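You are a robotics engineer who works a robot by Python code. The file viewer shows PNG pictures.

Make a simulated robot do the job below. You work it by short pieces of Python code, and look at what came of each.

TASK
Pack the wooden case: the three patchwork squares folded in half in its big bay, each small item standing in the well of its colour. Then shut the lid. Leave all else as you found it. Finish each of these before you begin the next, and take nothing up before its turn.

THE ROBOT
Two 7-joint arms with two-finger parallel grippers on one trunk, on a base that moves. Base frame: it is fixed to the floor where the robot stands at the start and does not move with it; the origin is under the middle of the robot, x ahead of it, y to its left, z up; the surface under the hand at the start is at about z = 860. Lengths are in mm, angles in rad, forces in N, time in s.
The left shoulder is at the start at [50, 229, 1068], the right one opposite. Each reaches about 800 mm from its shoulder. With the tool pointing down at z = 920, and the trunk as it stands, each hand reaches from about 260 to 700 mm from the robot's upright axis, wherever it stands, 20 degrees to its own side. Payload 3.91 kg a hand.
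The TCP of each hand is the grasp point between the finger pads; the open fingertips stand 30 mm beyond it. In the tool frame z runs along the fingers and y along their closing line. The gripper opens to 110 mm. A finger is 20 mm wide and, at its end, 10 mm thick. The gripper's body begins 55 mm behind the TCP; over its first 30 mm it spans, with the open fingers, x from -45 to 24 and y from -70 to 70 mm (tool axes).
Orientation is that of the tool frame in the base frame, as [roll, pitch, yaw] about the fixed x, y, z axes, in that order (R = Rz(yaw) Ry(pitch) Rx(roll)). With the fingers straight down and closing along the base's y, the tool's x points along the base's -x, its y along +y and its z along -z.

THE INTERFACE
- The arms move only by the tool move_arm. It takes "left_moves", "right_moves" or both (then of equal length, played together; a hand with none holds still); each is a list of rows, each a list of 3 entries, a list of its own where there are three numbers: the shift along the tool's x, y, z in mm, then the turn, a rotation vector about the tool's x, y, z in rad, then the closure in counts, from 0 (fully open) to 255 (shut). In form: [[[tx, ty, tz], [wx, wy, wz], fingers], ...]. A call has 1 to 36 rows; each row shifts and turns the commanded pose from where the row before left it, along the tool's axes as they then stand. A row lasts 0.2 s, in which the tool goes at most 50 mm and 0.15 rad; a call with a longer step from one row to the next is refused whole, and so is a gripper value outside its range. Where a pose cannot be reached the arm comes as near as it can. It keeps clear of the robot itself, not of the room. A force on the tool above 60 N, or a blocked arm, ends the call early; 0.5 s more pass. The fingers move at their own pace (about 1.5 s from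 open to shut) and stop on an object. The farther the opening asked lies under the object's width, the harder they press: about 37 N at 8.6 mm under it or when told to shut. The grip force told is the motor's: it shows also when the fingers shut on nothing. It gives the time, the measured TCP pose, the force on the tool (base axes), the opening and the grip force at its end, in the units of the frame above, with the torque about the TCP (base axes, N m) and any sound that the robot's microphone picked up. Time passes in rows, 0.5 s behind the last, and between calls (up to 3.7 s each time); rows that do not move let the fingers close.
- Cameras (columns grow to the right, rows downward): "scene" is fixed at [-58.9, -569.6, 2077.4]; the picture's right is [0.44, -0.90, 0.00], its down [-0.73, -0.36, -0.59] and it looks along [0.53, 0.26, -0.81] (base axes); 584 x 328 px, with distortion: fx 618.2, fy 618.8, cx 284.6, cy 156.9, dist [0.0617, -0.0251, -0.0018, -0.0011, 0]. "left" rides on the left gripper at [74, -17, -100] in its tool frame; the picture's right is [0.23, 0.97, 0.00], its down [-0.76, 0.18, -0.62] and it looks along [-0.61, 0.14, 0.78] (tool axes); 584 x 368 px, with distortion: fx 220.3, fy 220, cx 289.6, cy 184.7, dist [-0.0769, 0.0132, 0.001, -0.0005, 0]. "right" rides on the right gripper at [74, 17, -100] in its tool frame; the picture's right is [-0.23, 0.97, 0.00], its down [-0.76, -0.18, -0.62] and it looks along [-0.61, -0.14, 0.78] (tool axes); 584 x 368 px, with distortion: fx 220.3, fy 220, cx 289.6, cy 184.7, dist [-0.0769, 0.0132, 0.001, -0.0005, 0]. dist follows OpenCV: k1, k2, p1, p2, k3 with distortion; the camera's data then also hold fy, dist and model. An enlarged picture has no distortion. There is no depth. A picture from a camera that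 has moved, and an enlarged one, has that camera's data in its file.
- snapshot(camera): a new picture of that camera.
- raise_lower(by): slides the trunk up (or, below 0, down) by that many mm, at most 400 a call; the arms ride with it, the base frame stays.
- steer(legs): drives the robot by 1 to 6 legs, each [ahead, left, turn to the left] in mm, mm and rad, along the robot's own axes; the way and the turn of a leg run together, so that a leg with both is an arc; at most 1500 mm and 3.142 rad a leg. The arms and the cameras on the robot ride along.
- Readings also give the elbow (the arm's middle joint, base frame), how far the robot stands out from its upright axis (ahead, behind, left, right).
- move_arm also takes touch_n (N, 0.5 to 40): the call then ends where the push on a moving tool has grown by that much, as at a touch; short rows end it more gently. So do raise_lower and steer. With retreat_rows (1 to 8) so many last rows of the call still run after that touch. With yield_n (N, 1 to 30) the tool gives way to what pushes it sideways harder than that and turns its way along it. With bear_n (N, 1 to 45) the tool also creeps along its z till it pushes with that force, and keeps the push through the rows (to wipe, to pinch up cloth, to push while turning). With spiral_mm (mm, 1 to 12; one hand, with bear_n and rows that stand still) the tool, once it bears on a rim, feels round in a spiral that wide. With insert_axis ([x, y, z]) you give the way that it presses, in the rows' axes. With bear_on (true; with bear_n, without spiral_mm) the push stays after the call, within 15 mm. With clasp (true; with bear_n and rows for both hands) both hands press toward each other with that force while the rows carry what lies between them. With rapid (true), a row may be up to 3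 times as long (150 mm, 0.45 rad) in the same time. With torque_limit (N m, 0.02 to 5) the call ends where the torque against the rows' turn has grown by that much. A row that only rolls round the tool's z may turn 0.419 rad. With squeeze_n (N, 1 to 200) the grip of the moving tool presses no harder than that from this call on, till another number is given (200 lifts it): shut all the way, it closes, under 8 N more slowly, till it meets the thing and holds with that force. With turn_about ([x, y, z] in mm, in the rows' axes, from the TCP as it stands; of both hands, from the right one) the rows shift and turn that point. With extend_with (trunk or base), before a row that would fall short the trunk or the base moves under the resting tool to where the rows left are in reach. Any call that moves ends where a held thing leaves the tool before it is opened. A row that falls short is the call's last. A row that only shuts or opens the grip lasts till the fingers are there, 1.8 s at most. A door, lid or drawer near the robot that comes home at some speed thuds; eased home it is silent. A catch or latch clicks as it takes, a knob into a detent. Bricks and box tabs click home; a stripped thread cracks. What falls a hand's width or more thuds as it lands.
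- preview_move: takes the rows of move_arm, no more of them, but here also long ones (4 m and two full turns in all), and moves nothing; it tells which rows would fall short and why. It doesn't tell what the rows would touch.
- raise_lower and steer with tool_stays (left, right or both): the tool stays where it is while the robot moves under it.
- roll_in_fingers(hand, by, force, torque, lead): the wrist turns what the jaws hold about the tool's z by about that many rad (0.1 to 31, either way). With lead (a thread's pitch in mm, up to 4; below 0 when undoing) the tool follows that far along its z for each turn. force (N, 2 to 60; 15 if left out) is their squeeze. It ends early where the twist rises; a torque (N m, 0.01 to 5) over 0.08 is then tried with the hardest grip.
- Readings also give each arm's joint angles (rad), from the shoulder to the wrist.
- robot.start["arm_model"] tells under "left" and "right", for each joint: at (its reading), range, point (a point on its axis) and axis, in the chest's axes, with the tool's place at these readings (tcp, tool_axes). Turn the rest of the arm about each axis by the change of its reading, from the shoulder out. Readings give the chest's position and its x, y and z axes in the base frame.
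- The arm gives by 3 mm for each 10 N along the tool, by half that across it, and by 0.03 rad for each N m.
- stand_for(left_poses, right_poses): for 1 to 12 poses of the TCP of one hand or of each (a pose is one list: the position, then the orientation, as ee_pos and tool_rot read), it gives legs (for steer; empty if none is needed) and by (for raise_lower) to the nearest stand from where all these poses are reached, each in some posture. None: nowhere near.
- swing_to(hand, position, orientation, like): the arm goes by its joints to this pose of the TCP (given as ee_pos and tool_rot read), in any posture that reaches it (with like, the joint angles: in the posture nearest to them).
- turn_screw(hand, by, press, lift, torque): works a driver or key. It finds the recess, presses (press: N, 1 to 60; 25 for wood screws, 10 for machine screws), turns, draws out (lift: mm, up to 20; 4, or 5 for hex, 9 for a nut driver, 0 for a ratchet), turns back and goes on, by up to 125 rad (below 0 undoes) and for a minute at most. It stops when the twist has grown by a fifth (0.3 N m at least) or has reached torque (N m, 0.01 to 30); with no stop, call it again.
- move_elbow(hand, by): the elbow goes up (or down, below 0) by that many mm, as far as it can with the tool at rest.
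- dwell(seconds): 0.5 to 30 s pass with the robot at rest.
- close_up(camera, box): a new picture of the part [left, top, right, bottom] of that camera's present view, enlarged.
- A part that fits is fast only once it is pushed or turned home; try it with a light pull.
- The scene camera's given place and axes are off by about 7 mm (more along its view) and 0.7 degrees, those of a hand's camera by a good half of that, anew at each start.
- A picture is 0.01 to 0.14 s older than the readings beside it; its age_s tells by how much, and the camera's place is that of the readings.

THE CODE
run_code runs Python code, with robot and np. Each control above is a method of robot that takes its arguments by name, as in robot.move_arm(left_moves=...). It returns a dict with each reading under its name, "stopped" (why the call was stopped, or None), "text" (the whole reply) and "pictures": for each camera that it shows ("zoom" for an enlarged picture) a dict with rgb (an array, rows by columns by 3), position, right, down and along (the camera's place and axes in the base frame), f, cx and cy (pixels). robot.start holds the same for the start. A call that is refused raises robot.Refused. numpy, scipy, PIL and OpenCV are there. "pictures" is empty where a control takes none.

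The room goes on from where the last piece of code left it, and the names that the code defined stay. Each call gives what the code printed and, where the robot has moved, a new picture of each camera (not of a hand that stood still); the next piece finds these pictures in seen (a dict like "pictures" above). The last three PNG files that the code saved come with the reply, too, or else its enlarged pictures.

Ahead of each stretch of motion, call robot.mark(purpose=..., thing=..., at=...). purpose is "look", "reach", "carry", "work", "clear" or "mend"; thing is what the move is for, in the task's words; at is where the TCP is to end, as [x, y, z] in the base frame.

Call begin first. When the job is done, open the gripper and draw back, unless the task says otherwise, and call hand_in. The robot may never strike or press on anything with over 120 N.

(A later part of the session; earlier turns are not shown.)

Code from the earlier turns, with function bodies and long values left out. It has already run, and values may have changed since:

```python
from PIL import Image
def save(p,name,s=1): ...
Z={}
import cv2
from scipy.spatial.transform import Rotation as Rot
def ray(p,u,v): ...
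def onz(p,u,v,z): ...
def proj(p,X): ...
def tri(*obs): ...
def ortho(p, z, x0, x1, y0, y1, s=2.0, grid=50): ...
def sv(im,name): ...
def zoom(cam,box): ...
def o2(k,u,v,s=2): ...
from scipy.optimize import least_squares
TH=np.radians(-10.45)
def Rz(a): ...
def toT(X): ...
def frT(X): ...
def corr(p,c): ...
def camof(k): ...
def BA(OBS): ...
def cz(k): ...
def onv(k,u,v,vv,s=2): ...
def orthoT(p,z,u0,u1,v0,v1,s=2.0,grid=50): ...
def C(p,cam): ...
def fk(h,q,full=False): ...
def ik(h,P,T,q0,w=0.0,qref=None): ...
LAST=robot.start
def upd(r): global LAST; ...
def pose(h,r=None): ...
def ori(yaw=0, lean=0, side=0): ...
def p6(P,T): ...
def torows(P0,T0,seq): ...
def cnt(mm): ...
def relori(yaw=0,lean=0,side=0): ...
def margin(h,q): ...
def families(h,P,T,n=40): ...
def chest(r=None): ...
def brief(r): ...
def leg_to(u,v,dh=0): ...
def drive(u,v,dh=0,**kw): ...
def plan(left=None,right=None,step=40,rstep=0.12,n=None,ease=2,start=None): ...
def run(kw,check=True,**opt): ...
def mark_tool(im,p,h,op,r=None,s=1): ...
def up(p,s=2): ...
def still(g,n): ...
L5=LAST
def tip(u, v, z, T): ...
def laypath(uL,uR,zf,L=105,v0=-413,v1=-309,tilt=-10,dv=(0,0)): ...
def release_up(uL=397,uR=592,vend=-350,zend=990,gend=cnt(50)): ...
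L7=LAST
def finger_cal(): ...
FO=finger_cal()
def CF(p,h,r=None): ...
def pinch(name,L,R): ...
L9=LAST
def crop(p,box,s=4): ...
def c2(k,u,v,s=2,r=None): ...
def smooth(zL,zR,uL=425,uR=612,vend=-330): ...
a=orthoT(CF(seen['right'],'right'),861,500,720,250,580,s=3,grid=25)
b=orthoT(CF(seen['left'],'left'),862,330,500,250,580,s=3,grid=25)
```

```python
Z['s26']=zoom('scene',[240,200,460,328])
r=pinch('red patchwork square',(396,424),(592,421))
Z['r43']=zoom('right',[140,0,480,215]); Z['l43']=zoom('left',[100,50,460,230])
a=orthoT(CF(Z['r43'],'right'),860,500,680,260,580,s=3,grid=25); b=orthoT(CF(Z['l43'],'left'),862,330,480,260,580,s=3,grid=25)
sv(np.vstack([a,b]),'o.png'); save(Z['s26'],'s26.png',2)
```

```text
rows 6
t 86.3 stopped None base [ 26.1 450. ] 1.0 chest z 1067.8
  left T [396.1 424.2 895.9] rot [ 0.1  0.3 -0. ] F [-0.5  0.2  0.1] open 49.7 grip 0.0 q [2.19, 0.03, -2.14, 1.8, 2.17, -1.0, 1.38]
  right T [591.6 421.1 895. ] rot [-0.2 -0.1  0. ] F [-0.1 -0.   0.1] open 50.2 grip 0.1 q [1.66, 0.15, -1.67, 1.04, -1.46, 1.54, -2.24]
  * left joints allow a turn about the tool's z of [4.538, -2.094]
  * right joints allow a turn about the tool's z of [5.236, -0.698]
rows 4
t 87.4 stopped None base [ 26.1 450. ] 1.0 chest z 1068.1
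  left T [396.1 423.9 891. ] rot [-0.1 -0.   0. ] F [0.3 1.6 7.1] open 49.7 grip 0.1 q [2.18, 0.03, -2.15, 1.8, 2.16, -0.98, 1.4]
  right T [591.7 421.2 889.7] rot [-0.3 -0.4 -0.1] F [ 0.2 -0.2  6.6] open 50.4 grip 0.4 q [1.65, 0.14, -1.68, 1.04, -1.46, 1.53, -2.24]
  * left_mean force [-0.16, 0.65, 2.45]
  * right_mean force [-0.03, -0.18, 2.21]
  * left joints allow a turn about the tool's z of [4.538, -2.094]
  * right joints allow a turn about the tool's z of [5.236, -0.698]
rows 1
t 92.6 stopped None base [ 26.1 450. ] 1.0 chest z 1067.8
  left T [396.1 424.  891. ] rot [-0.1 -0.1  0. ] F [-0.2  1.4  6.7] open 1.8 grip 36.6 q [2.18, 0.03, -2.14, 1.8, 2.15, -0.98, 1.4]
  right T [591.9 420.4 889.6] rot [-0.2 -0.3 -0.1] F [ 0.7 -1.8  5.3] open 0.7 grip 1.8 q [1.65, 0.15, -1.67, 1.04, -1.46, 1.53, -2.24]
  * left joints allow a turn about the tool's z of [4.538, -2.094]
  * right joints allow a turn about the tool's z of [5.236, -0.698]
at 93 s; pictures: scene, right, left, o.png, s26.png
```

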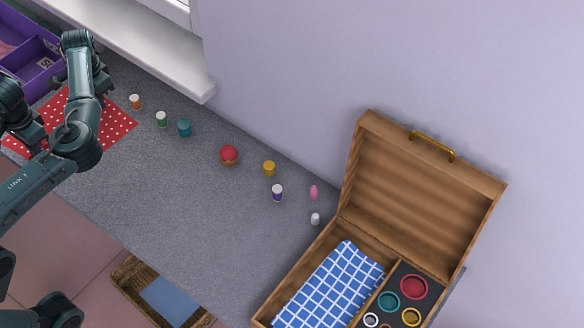

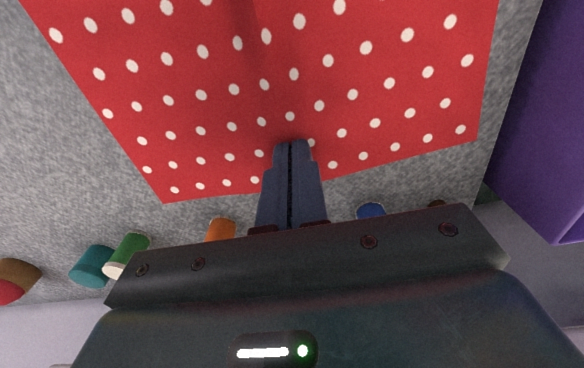

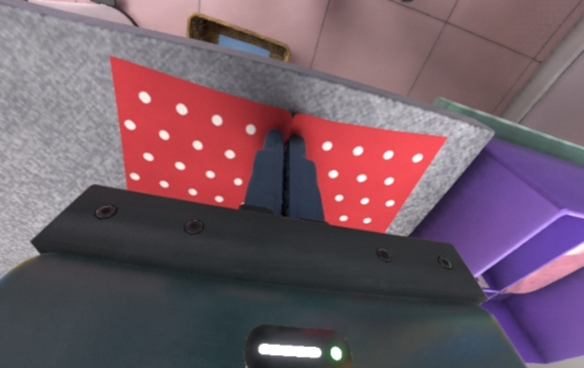

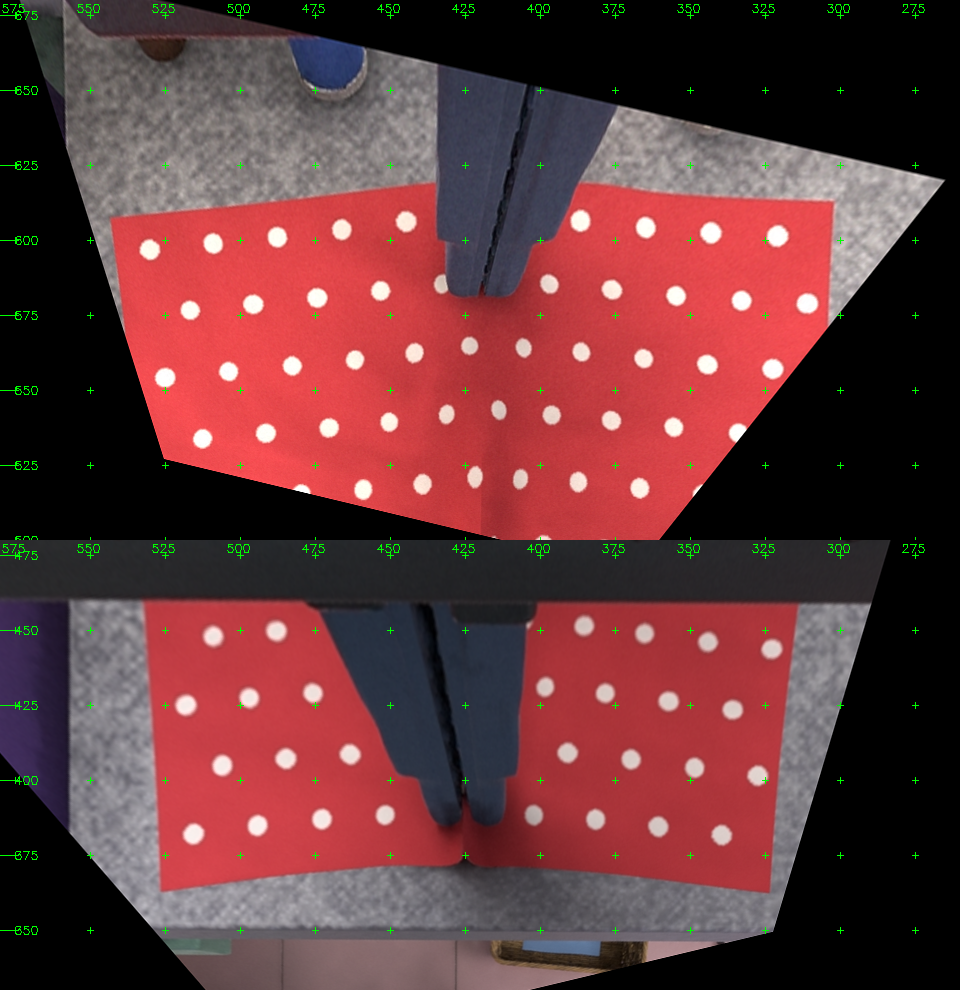

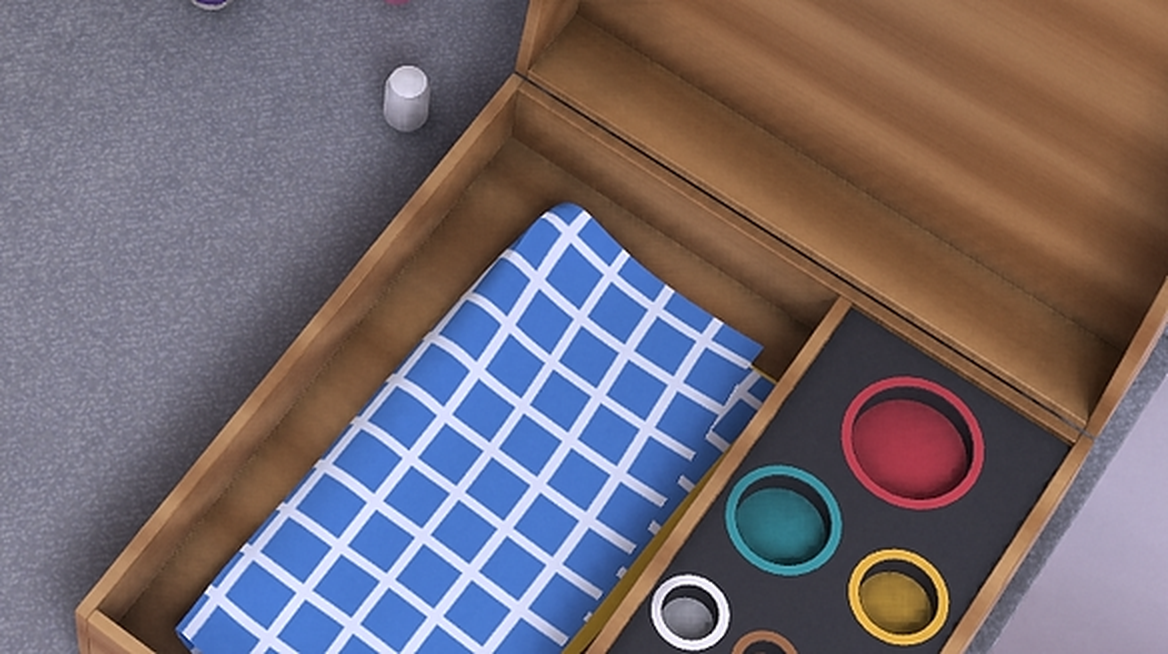

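```python
robot.mark(purpose='mend',thing='red patchwork square: pinch the far end again',at=list(frT([588,422,890])))
g=cnt(54)
r=run(dict(right_moves=[[[0,0,-6],[0,0,0],255],[[0,0,-8],[0,0,0],255],[[1,0.5,-2],[0,0,0],200],[[1,0.5,0],[0,0,0],int(g)],[[1,0.5,1],[0,0,0],int(g)],[[0,0,2],[0,0,0],int(g)],[[0,0,4],[0,0,0],int(g)]]),check=False)
r=run(dict(right_moves=still(g,4)),check=False,bear_n=9)
r=run(dict(right_moves=still(255,2)),check=False,bear_n=9)
Z['r43']=zoom('right',[100,0,520,215])
sv(orthoT(CF(Z['r43'],'right'),860,500,680,260,580,s=3,grid=25),'o.png')
```

```text
rows 7
t 94.4 stopped None base [ 26.1 450. ] 1.0 chest z 1067.8
  left T [396.1 424.1 890.9] rot [-0.1 -0.1  0. ] F [-0.4  1.4  6.7] open 1.8 grip 37.3 q [2.18, 0.03, -2.14, 1.8, 2.15, -0.99, 1.4]
  right T [588.4 422.4 895.2] rot [-0.2 -0.1 -0. ] F [-0.   0.1 -0.2] open 53.9 grip 0.1 q [1.66, 0.15, -1.67, 1.06, -1.46, 1.54, -2.22]
  * right joints allow a turn about the tool's z of [5.236, -0.698]
rows 4
t 95.4 stopped None base [ 26.1 450. ] 1.0 chest z 1068.0
  left T [396.  424.1 891. ] rot [-0.1 -0.2  0.1] F [0.5 0.6 6.4] open 1.8 grip 37.6 q [2.18, 0.03, -2.14, 1.8, 2.15, -0.98, 1.4]
  right T [588.  422.7 889.7] rot [-0.4 -0.3 -0.1] F [-1.4  0.6  8.8] open 53.9 grip 0.1 q [1.65, 0.15, -1.67, 1.06, -1.47, 1.53, -2.22]
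  * left_mean force [0.13, 1.14, 6.37]
  * right_mean force [-0.41, 0.13, 3.82]
  * right joints allow a turn about the tool's z of [5.236, -0.698]
rows 2
t 100.8 stopped None base [ 26.1 450. ] 1.0 chest z 1067.8
  left T [396.  424.2 890.9] rot [-0.1 -0.2  0.2] F [-0.1  1.3  7.1] open 1.8 grip 37.4 q [2.18, 0.03, -2.14, 1.8, 2.15, -0.98, 1.4]
  right T [589.  423.1 889.5] rot [ 0.  -0.4  0.2] F [1.8 0.7 7.9] open 4.6 grip 5.6 q [1.65, 0.15, -1.67, 1.06, -1.47, 1.53, -2.23]
  * left_mean force [0.37, 1.16, 6.28]
  * right_mean force [1.51, 0.11, 9.4]
  * right joints allow a turn about the tool's z of [5.236, -0.698]
at 101 s; pictures: scene, right, o.png
```

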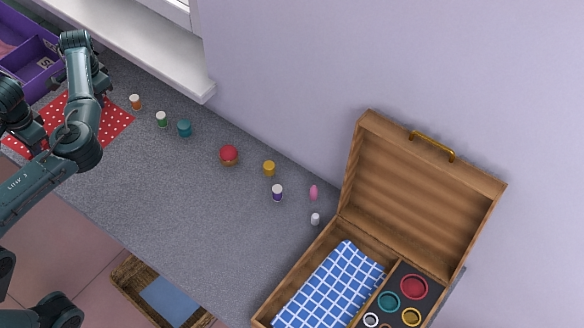

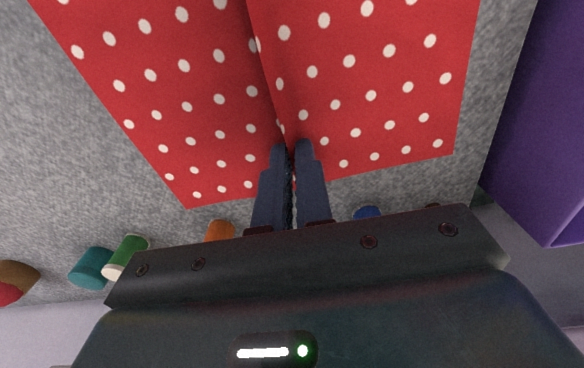

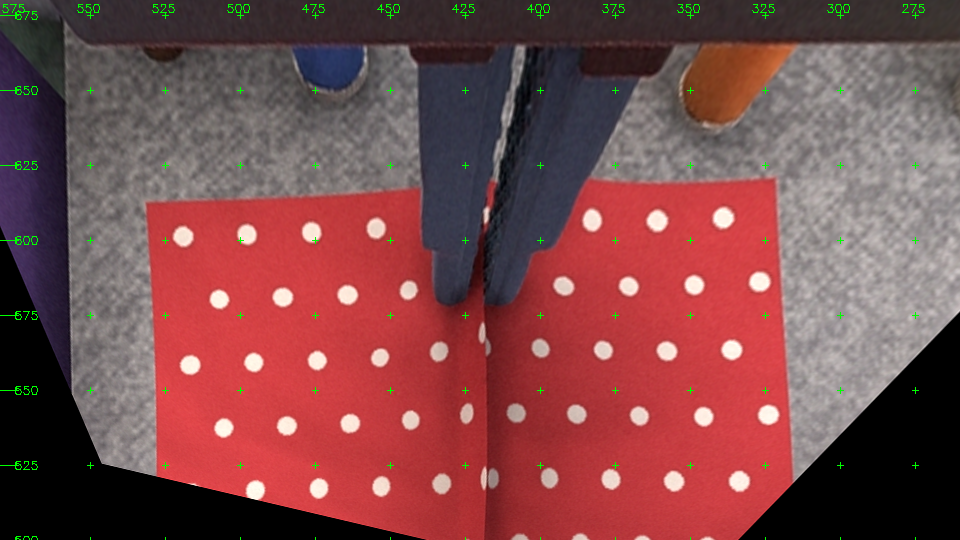

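```python
robot.mark(purpose='work',thing='red patchwork square: fold it in half by lifting its midline',at=list(frT([591,345,1068])))
kw=plan(left=[([396,424,995],ori(),255),([398,347,1071],ori(),255)],right=[([589,423,996],ori(),255),([591,346,1072],ori(),255)],step=21)
r=run(kw)
Z['s27']=zoom('scene',[0,20,170,200])
```

```text
rows 13
t 103.8 stopped None base [ 26.1 450. ] 1.0 chest z 1067.9
  left T [ 398.2  346.7 1068.5] rot [ 0.2  0.2 -0.4] F [-0.1  0.2  0.2] open 1.8 grip 36.5 q [2.35, -0.11, -1.87, 1.35, 2.42, -1.46, 1.26]
  right T [ 592.1  345.5 1067.4] rot [-0.1  0.5 -0.4] F [-0.2 -0.2  0. ] open 1.8 grip 38.0 q [1.92, 0.25, -1.55, 0.95, -1.35, 1.85, -2.39]
  * left joints allow a turn about the tool's z of [4.538, -1.92]
  * right joints allow a turn about the tool's z of [5.585, -0.524]
at 104 s; pictures: scene, right, left, 179_zoom.png
```

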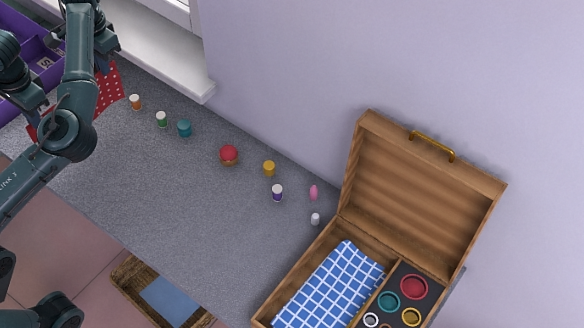

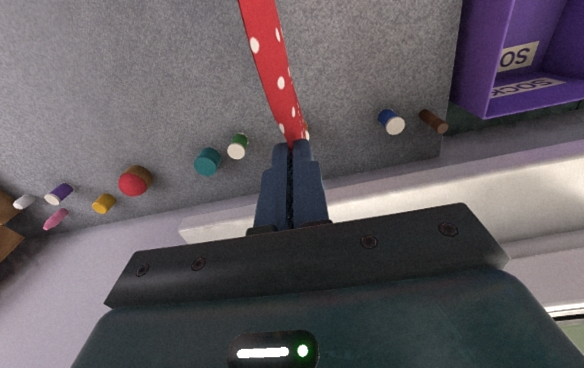

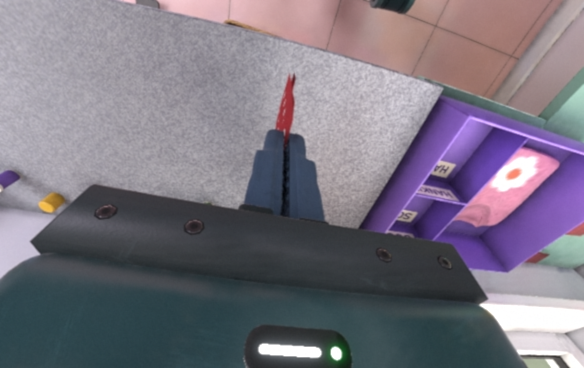

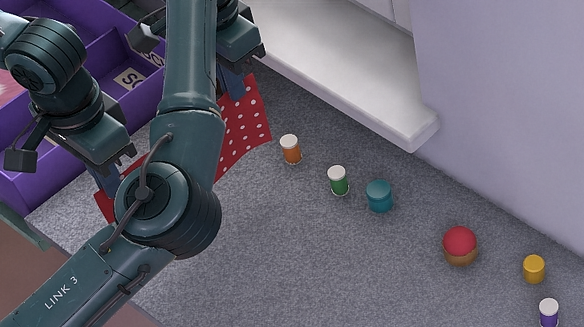

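```python
Z['r44']=zoom('right',[355,85,470,160]); Z['r45']=zoom('right',[105,115,265,215]); Z['r46']=zoom('right',[0,160,160,240]); L11=LAST; SE11=dict(seen)
robot.mark(purpose='carry',thing='red patchwork square to the big bay',at=list(frT([610,-298,918])))
r=drive(32,-292)
```

```text
t 111.0 stopped None base [  27.9 -289.6] -1.35 chest z 1067.8
  left T [ 390.7 -403.5 1067.9] rot [ 0.2  0.2 -2.4] F [-0.   0.1  0. ] open 1.8 grip 37.0 q [2.35, -0.11, -1.87, 1.35, 2.42, -1.45, 1.26]
  right T [ 583.6 -411.8 1066.9] rot [-0.1  0.4 -2.4] F [ 0.  -0.2  0.1] open 1.8 grip 37.1 q [1.92, 0.26, -1.55, 0.96, -1.35, 1.85, -2.39]
at 111 s; pictures: scene, right, left, 181_zoom.png, 182_zoom.png, 183_zoom.png
```

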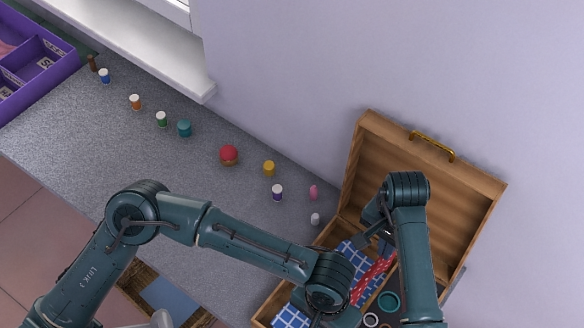

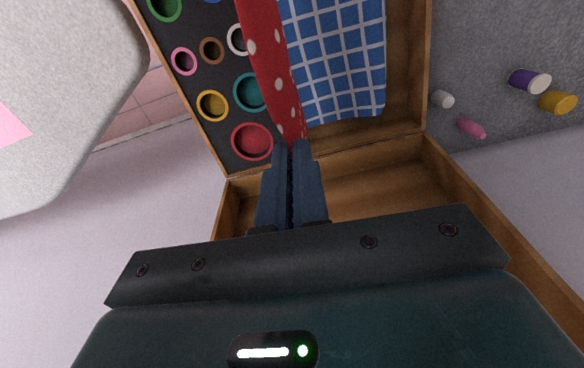

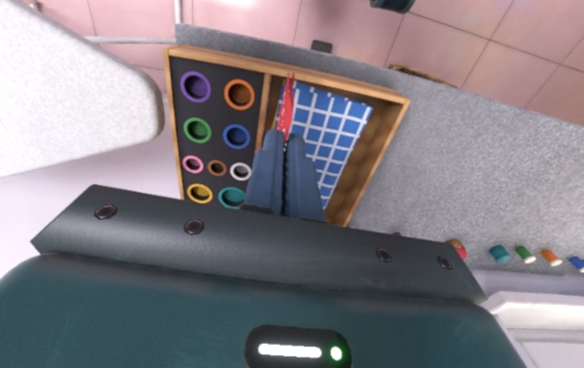

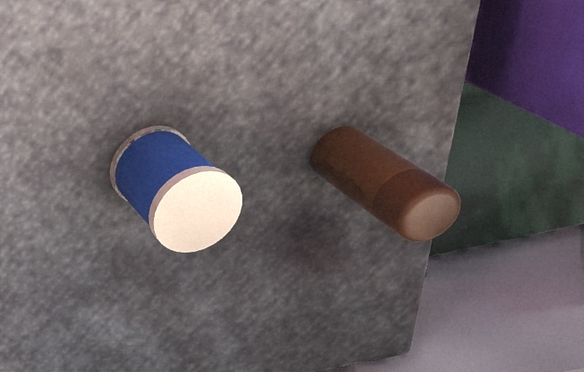

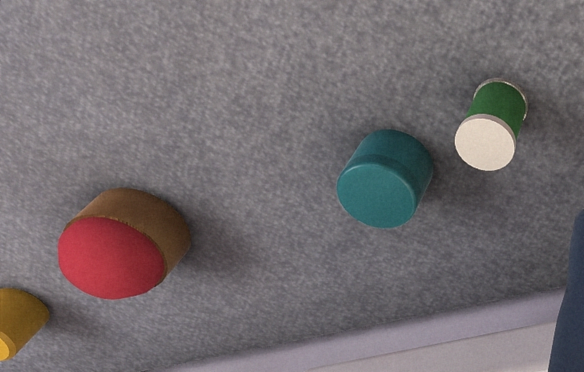

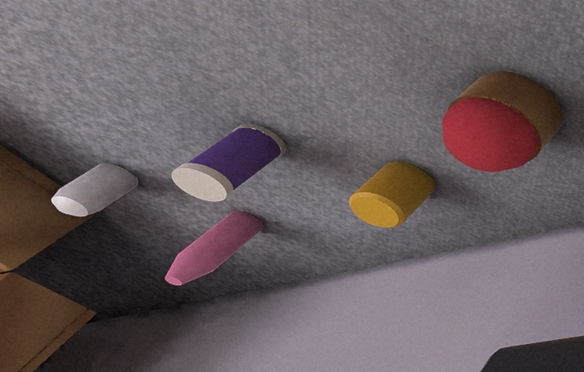

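```python
a=orthoT(CF(seen['right'],'right'),913,480,700,-560,-220,s=3,grid=25); b=orthoT(CF(seen['left'],'left'),913,340,560,-560,-220,s=3,grid=25)
sv(np.vstack([a,b]),'o.png')
Z['s28']=zoom('scene',[300,190,440,328])
sv(np.hstack([Z['s28']['rgb']]),'f.png')
```

```text
at 111 s; pictures: o.png, f.png
```

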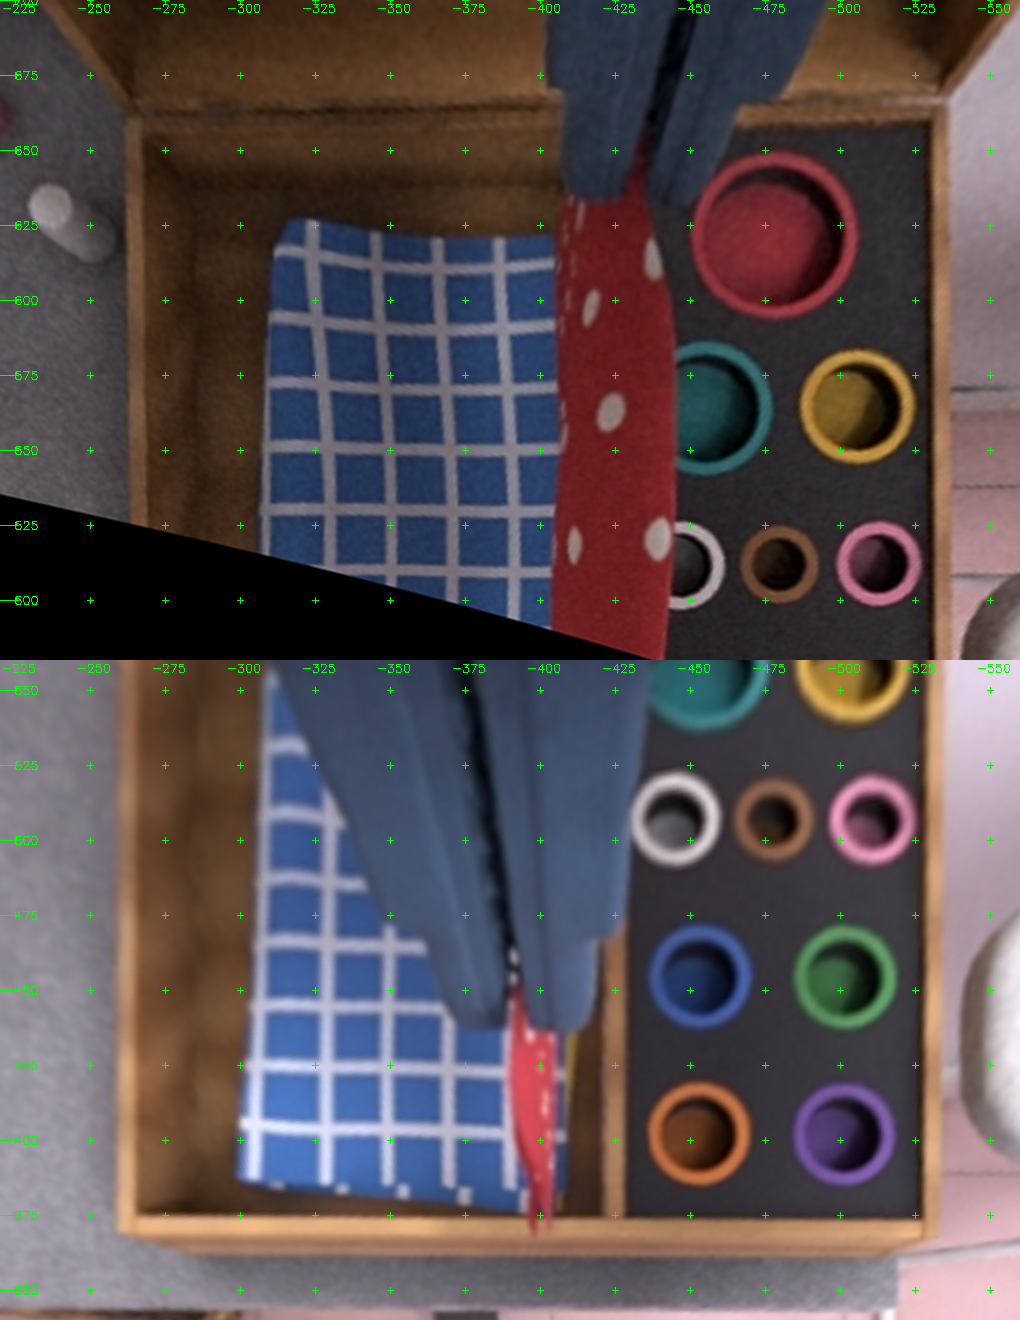

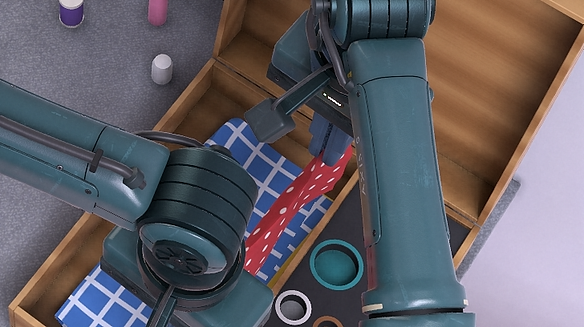

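```python
l,rr=laypath(415.5,608.6,877,L=103,v0=-412,v1=-306,tilt=-12,dv=(1.5,-0.5))
l=[([412,-406,1058],ori(),255)]+l; rr=[([605,-409,1058],ori(),255)]+rr
kw=plan(left=l,right=rr,step=15)
r=run(kw)
```

```text
rows 17
t 115.2 stopped None base [  27.9 -289.5] -1.35 chest z 1067.8
  left T [ 415.2 -298.1  916.3] rot [-11.9   0.2  -0.1] F [ 0.   0.  -0.2] open 1.8 grip 37.4 q [2.16, 0.28, -2.12, 1.88, 2.13, -0.9, 1.31]
  right T [ 608.5 -300.3  916. ] rot [-12.1  -0.2   0.1] F [-0.4 -0.2  0.1] open 1.8 grip 37.0 q [1.68, -0.21, -1.72, 0.54, -1.53, 1.71, -2.44]
  * left joints allow a turn about the tool's z of [4.363, -2.094]
  * right joints allow a turn about the tool's z of [5.411, -0.524]
at 115 s; pictures: scene, right, left
```

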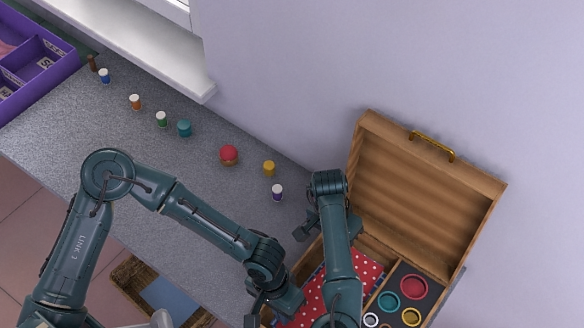

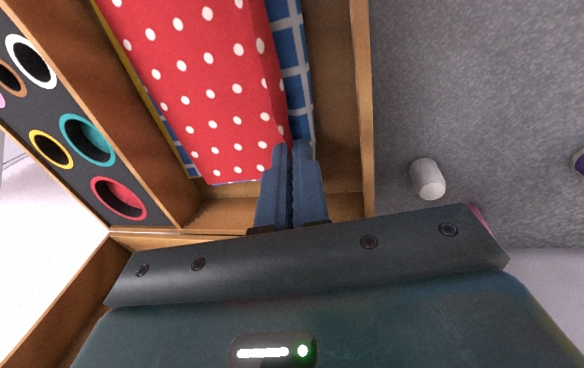

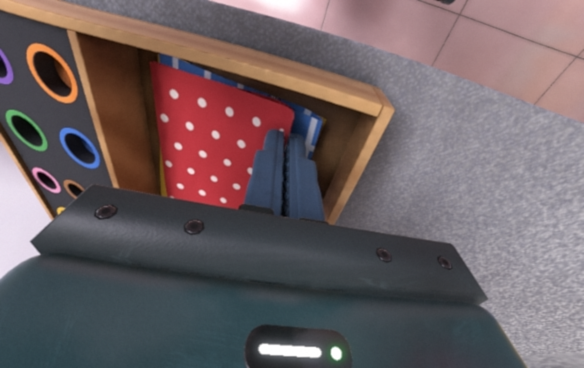

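```python
robot.mark(purpose='clear',thing='red patchwork square',at=list(frT([592,-340,1000])))
r=release_up(uL=405,uR=595,vend=-335,zend=1005,gend=cnt(60))
Z['r47']=zoom('right',[150,0,370,180]); Z['l47']=zoom('left',[190,55,400,225]); Z['s29']=zoom('scene',[265,225,405,328])
sv(np.hstack([Z['r47']['rgb'],Z['l47']['rgb']]),'f.png'); save(Z['s29'],'s29.png',2)
a=orthoT(CF(Z['r47'],'right'),873,500,680,-440,-250,s=4,grid=25); b=orthoT(CF(Z['l47'],'left'),874,360,500,-440,-250,s=4,grid=25)
sv(np.vstack([a,b]),'o.png')
```

```text
rows 9
t 117.7 stopped None base [  27.9 -289.5] -1.35 chest z 1068.0
  left T [ 404.6 -334.1 1004.9] rot [-0.3 -0.3  0.3] F [-0.5  0.3 -0.3] open 60.1 grip 0.2 q [2.32, 0.08, -2.0, 1.65, 2.33, -1.25, 1.3]
  right T [ 595.2 -334.  1005.3] rot [ 0.1  0.2 -0.2] F [-0.   0.1  0.4] open 60.1 grip 0.0 q [1.81, 0.07, -1.56, 0.85, -1.4, 1.74, -2.36]
  * left joints allow a turn about the tool's z of [4.538, -2.094]
  * right joints allow a turn about the tool's z of [5.411, -0.524]
at 118 s; pictures: scene, right, left, f.png, s29.png, o.png
```

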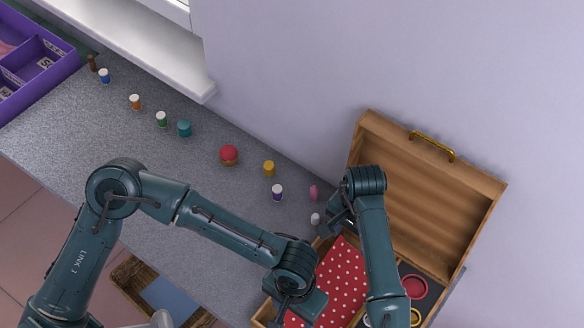

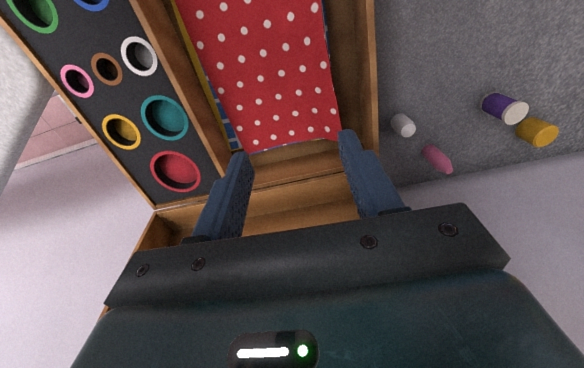

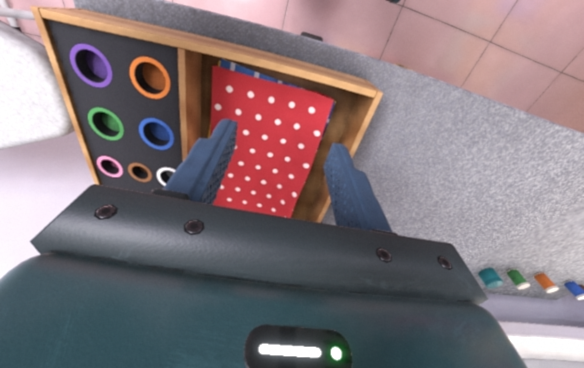

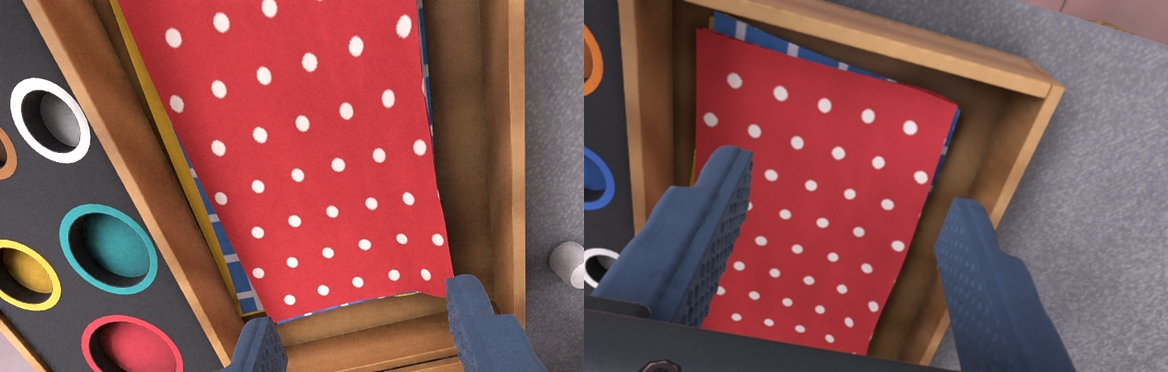

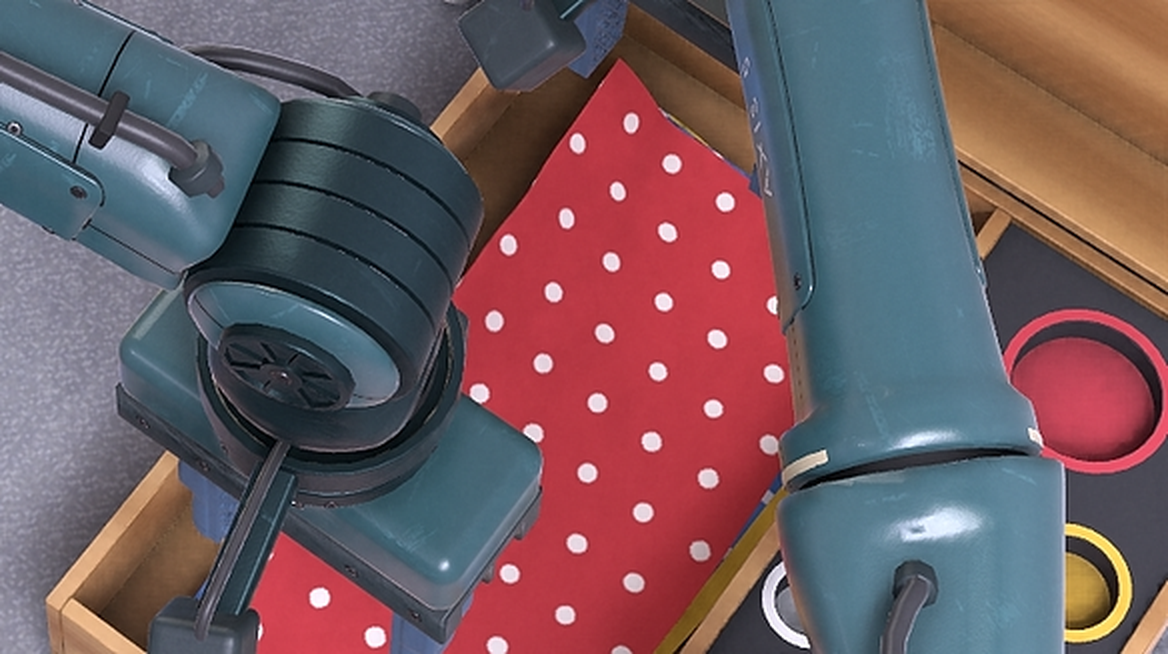

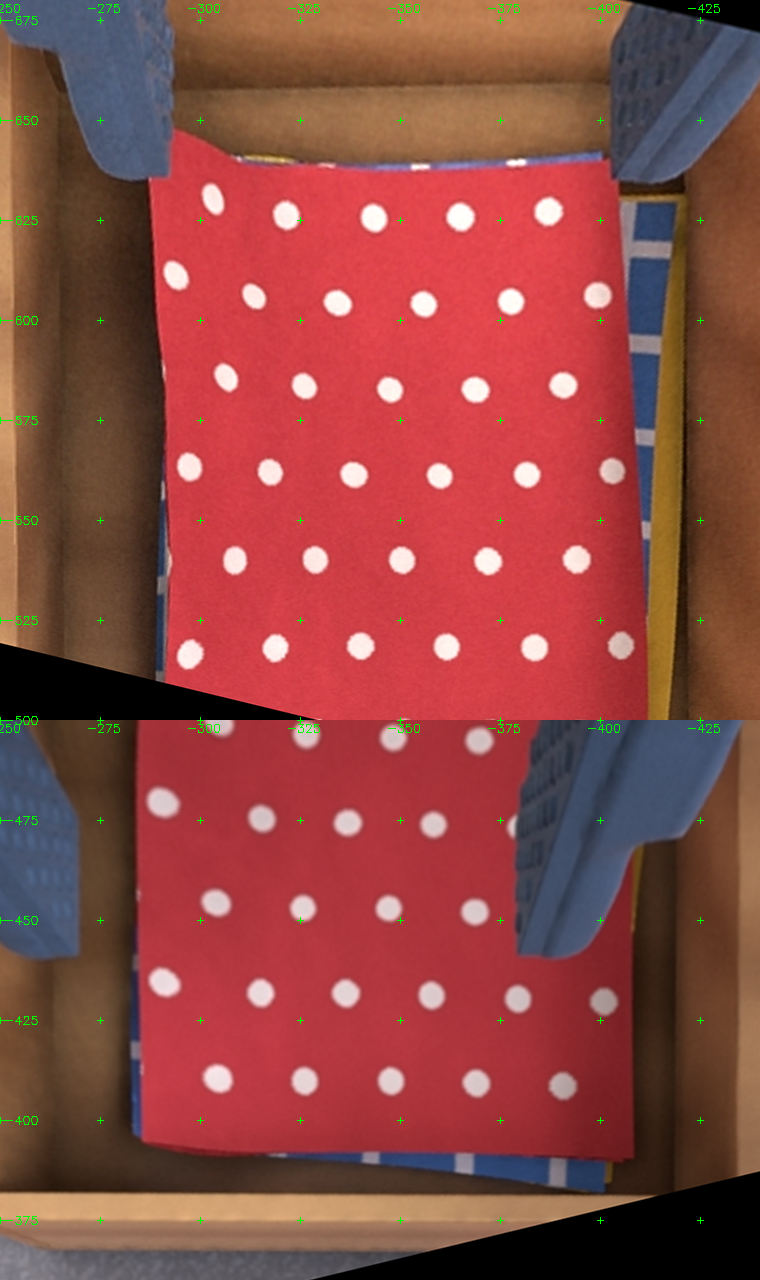

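```python
L12=LAST
Z['rfa']=zoom('right',[205,135,275,205]); Z['rfb']=zoom('right',[320,115,390,185]); Z['lfa']=zoom('left',[190,105,260,175]); Z['lfb']=zoom('left',[305,130,375,200])
Z['r48']=zoom('right',[45,25,215,205]); Z['l48']=zoom('left',[45,30,205,195])
sv(np.vstack([np.hstack([Z['rfa']['rgb'],Z['rfb']['rgb']]),np.hstack([Z['lfa']['rgb'],Z['lfb']['rgb']])]),'f.png')
def pc(k,box,s): return np.array(Image.fromarray(Z[k]['rgb']).crop(box).resize(((box[2]-box[0])*s,(box[3]-box[1])*s),Image.LANCZOS))
sv(np.vstack([np.hstack([pc('rc2',(70,140,190,260),4),pc('r10',(484,20,584,140),4)]),np.hstack([pc('l3',(0,10,100,130),4),pc('l3',(450,120,570,240),4)])]),'g.png')
print([ (k,Z[k]['f']) for k in ['rfa','rc2','r10','l3']])
```

```text
[('rfa', 1152.8), ('rc2', 840.5), ('r10', 694.0), ('l3', 568.0)]
at 118 s; pictures: f.png, g.png
```

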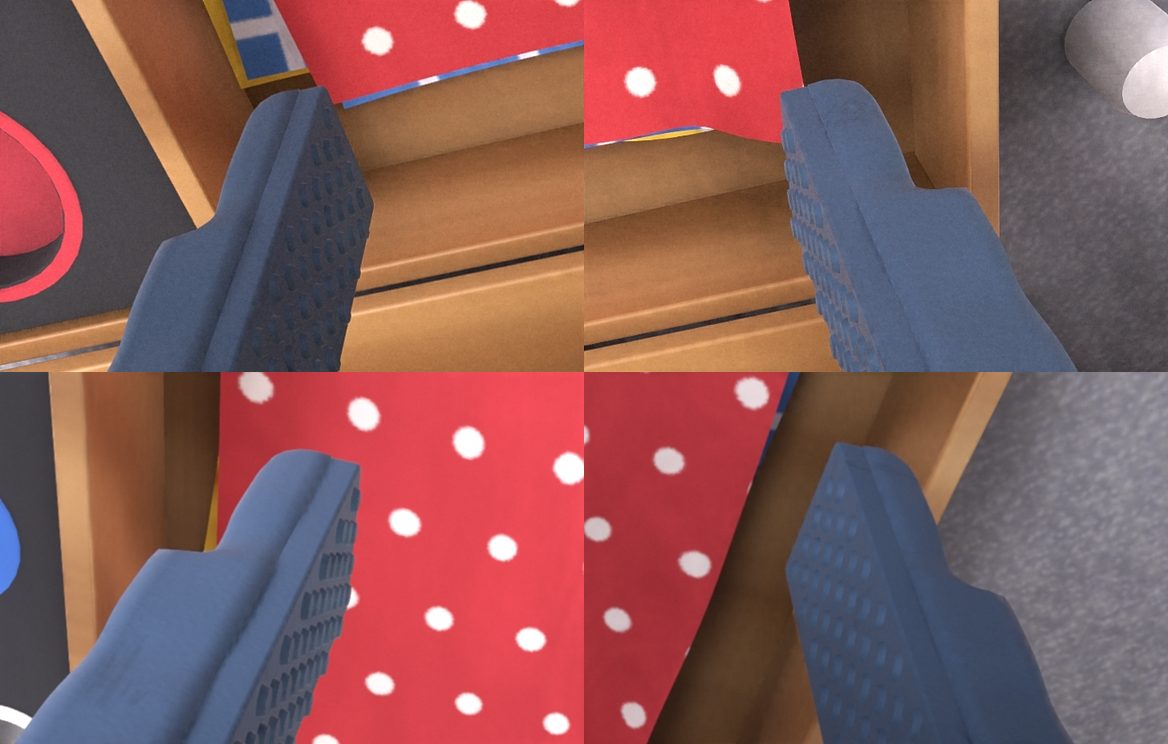

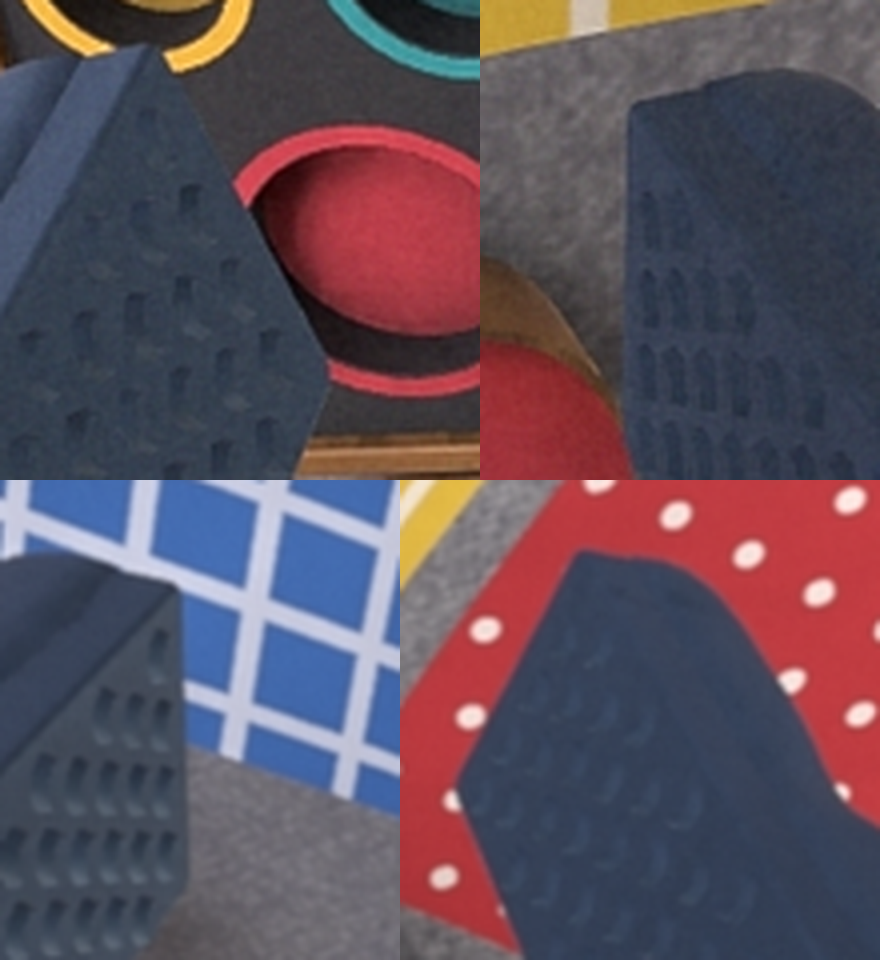

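```python
from scipy.ndimage import map_coordinates, gaussian_filter
def RM(p): 
    U,_,Vt=np.linalg.svd(np.array([p['right'],p['down'],p['along']],float).T); return U@Vt
MOUNT={}
for h,ks in (('right',[('rfa',L12),('r19',L5),('r24',L7),('r29',L9),('rc1',robot.start)]),('left',[('lfa',L12),('l19',L5),('l24',L7),('l29',L9),('l3',robot.start)])):
    ps=[];Rs=[]
    for k,r in ks:
        P,T=pose(h,r); ps.append(T.T@(Z[k]['position']-P)); Rs.append(T.T@RM(Z[k]))
    MOUNT[h]=(np.mean(ps,0),Rot.from_matrix(Rs).mean().as_matrix()); print(h,np.array(ps).round(2).tolist())
WELL0={'red':(622,-478,27.7),'teal':(564,-455,22),'yellow':(565,-506,19),'white':(512,-447,14.7),'brown':(512,-480,13),'pink':(512,-513,14),'blue':(459,-455,17),'green':(459,-505,17),'orange':(406,-455,17),'purple':(406,-505,17)}
def sample(p,X,sig=0.8):
    uv=proj(p,X.reshape(-1,3)); im=p['rgb'].astype(float)
    out=np.stack([map_coordinates(gaussian_filter(im[...,c],sig),[uv[:,1],uv[:,0]],order=1,cval=np.nan) for c in range(3)],1)
    return out.reshape(X.shape[:-1]+(3,))
def ring_edges(p,cu,cv,R,z,search=6,na=72):
    # outer edge of a coloured ring on the dark tray; returns pixel points, centre, radius
    s=4.; im=orthoT(p,z,cu-R-search-4,cu+R+search+4,cv-R-search-4,cv+R+search+4,s,grid=0).astype(np.float32).max(2)
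    n=int((R+3)*s); yy,xx=np.mgrid[-n:n+1,-n:n+1]; rr=np.hypot(yy,xx)/s
    a=((rr>R-3.5)&(rr<R-0.3)).astype(np.float32); b=((rr>R+0.5)&(rr<R+2.5)).astype(np.float32); c=((rr>R-6)&(rr<R-4.7)).astype(np.float32)
    k=a/a.sum()-0.7*b/b.sum()-0.3*c/c.sum()
    sc=cv2.matchTemplate(im,k.astype(np.float32),cv2.TM_CCORR); i,j=np.unravel_index(sc.argmax(),sc.shape)
    cu=cu+R+search+4-(i+n)/s; cv=cv+R+search+4-(j+n)/s
    ang=np.linspace(0,2*np.pi,na,endpoint=False); keep=None
    for it in range(2):
        w=1.6 if it==0 else 1.0
        rs=np.arange(R-w,R+w,0.04)
        X=np.stack([cu+np.cos(ang)[:,None]*rs,cv+np.sin(ang)[:,None]*rs,np.full((na,len(rs)),z)],-1)@Rz(TH).T
        I=sample(p,X).max(-1); G=-np.gradient(gaussian_filter(np.nan_to_num(I),(0,2)),axis=1)
        j=G.argmax(1); con=I[:,0]-I[:,-1]
        ok=np.isfinite(I).all(1)&(j>2)&(j<len(rs)-3)&(con>15)
        if ok.sum()<14: return None
        ok&=con>0.5*np.median(con[ok])
        Wt=np.clip(G-0.5*G.max(1,keepdims=True),0,None); re=(Wt*rs).sum(1)/np.maximum(Wt.sum(1),1e-9)
        pts=np.c_[cu+np.cos(ang)*re,cv+np.sin(ang)*re][ok]
        f=least_squares(lambda x:np.hypot(pts[:,0]-x[0],pts[:,1]-x[1])-x[2],[cu,cv,R],loss='cauchy',f_scale=0.15)
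        cu,cv,R=f.x; pts=pts[np.abs(f.fun)<0.45]
    if len(pts)<14: return None
    return proj(p,np.c_[pts,np.full(len(pts),z)]@Rz(TH).T),(cu,cv,R)
def toolpose(p,h):
    pm,Rm=MOUNT[h]; T=RM(p)@Rm.T; return np.array(p['position'])-T@pm,T
RING=[]
for k in ['rc1','rc2','r12','r19','r21','r22','r24','r29','r48','l19','l21','l22','l24','l29','l48','sc1','s26']:
    h=camof(k); p=cz(k)
    if h!='scene': p['position']=p['position']+toolpose(Z[k],h)[1]@FO[h]
    txt=k+': '
    for n,(cu,cv,R) in WELL0.items():
        uv=proj(p,frT([cu,cv,912]))
        if not(10<uv[0]<574 and 10<uv[1]<p['rgb'].shape[0]-10): continue
        e=ring_edges(p,cu,cv,R,912,search=8)
        if e is not None and len(e[0])>40: RING.append((k,n,e[0])); txt+=f"{n}({e[1][0]:.1f},{e[1][1]:.1f},{e[1][2]:.1f};{len(e[0])}) "
    print(txt)
```

```text
right [[73.59, 17.48, -100.58], [72.98, 18.66, -100.27], [73.59, 17.62, -100.42], [73.8, 17.92, -100.24], [73.03, 17.64, -100.41]]
left [[73.64, -17.12, -100.98], [73.35, -16.52, -100.78], [73.58, -17.38, -100.9], [73.81, -17.53, -100.81], [73.76, -17.19, -100.77]]
rc1: blue(454.8,-456.5,16.9;72) green(454.6,-505.5,16.9;72) orange(401.8,-456.3,16.9;72) purple(401.6,-505.3,16.9;72) 
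rc2: red(618.7,-480.6,27.7;53) teal(560.9,-456.9,22.3;72) yellow(560.6,-507.8,18.9;64) white(507.9,-447.9,14.8;72) brown(507.8,-481.2,13.0;72) pink(507.6,-514.5,14.0;72) 
r12: red(628.4,-477.4,28.3;72) teal(569.4,-453.3,22.7;62) yellow(570.0,-505.8,19.4;72) white(515.7,-444.3,15.0;57) brown(516.1,-478.5,13.3;72) pink(516.5,-513.0,14.4;72) blue(462.1,-453.4,17.4;49) 
r19: red(623.2,-478.3,27.7;72) teal(565.3,-455.1,22.1;72) yellow(565.8,-506.1,18.8;72) white(512.7,-446.7,14.6;72) brown(512.9,-479.9,12.9;72) pink(513.2,-513.3,13.9;72) 
r21: white(512.8,-446.7,14.6;72) brown(513.1,-479.9,12.9;72) pink(513.3,-513.2,13.9;72) 
r22: red(623.4,-478.3,27.6;72) teal(565.4,-455.1,22.1;72) yellow(566.0,-506.1,18.8;72) 
r24: red(621.8,-474.9,27.5;72) teal(564.2,-451.8,22.0;72) yellow(565.0,-502.6,18.7;72) white(512.2,-443.5,14.5;67) brown(512.5,-476.4,12.8;72) pink(512.9,-509.6,13.8;72) 
r29: red(626.3,-476.3,28.1;72) teal(567.8,-452.4,22.5;66) yellow(568.4,-504.4,19.2;72) white(514.6,-443.5,14.9;61) brown(514.9,-477.4,13.1;72) pink(515.2,-511.4,14.2;72) blue(461.7,-452.5,17.0;72) 
r48: red(623.1,-474.6,27.7;72) teal(565.2,-451.2,22.1;72) yellow(565.9,-502.4,18.9;72) white(512.8,-442.8,14.6;66) brown(513.1,-476.0,12.9;72) pink(513.5,-509.4,13.9;72) 
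l19: teal(560.5,-453.3,22.3;72) yellow(560.1,-503.9,18.9;72) white(507.9,-444.2,14.8;72) brown(507.7,-477.3,13.0;72) pink(507.5,-510.3,14.0;72) blue(455.2,-452.6,16.8;72) green(454.9,-501.2,16.8;72) orange(402.7,-452.3,16.8;72) purple(402.4,-500.9,16.8;72) 
l21: green(455.1,-501.1,16.7;48) orange(402.8,-452.2,16.7;72) purple(402.6,-500.8,16.7;72) 
l22: teal(560.9,-453.1,22.2;72) yellow(560.5,-503.7,18.8;72) white(508.2,-444.0,14.7;72) brown(508.0,-477.1,12.9;72) pink(507.8,-510.2,13.9;72) blue(455.5,-452.5,16.7;42) 
l24: brown(504.5,-475.5,12.7;49) pink(504.2,-508.0,13.7;48) blue(452.8,-451.1,16.6;72) green(452.5,-499.0,16.6;72) orange(400.9,-450.8,16.6;72) purple(400.6,-498.6,16.5;72) 
l29: teal(560.0,-447.8,22.2;65) yellow(559.6,-498.2,18.9;72) white(507.3,-438.5,14.8;61) brown(507.1,-471.5,12.9;72) pink(506.9,-504.5,14.0;72) blue(454.7,-446.8,16.8;72) green(454.5,-495.2,16.8;72) orange(402.2,-446.3,16.8;72) 
l48: brown(506.0,-473.8,12.8;72) pink(505.9,-506.6,13.9;72) blue(454.0,-449.3,16.7;72) green(453.7,-497.5,16.6;72) orange(401.9,-449.0,16.6;72) purple(401.7,-497.1,16.6;72) 
sc1: red(618.0,-477.7,27.8;72) teal(559.9,-453.8,22.4;72) yellow(559.7,-505.1,18.9;72) white(506.8,-444.6,14.8;72) 
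s26: red(618.0,-477.8,27.8;72) teal(559.9,-453.8,22.3;72) yellow(559.7,-505.1,18.9;72) white(506.7,-444.7,14.8;72)
at 118 s; pictures: none, as the robot has not moved
```

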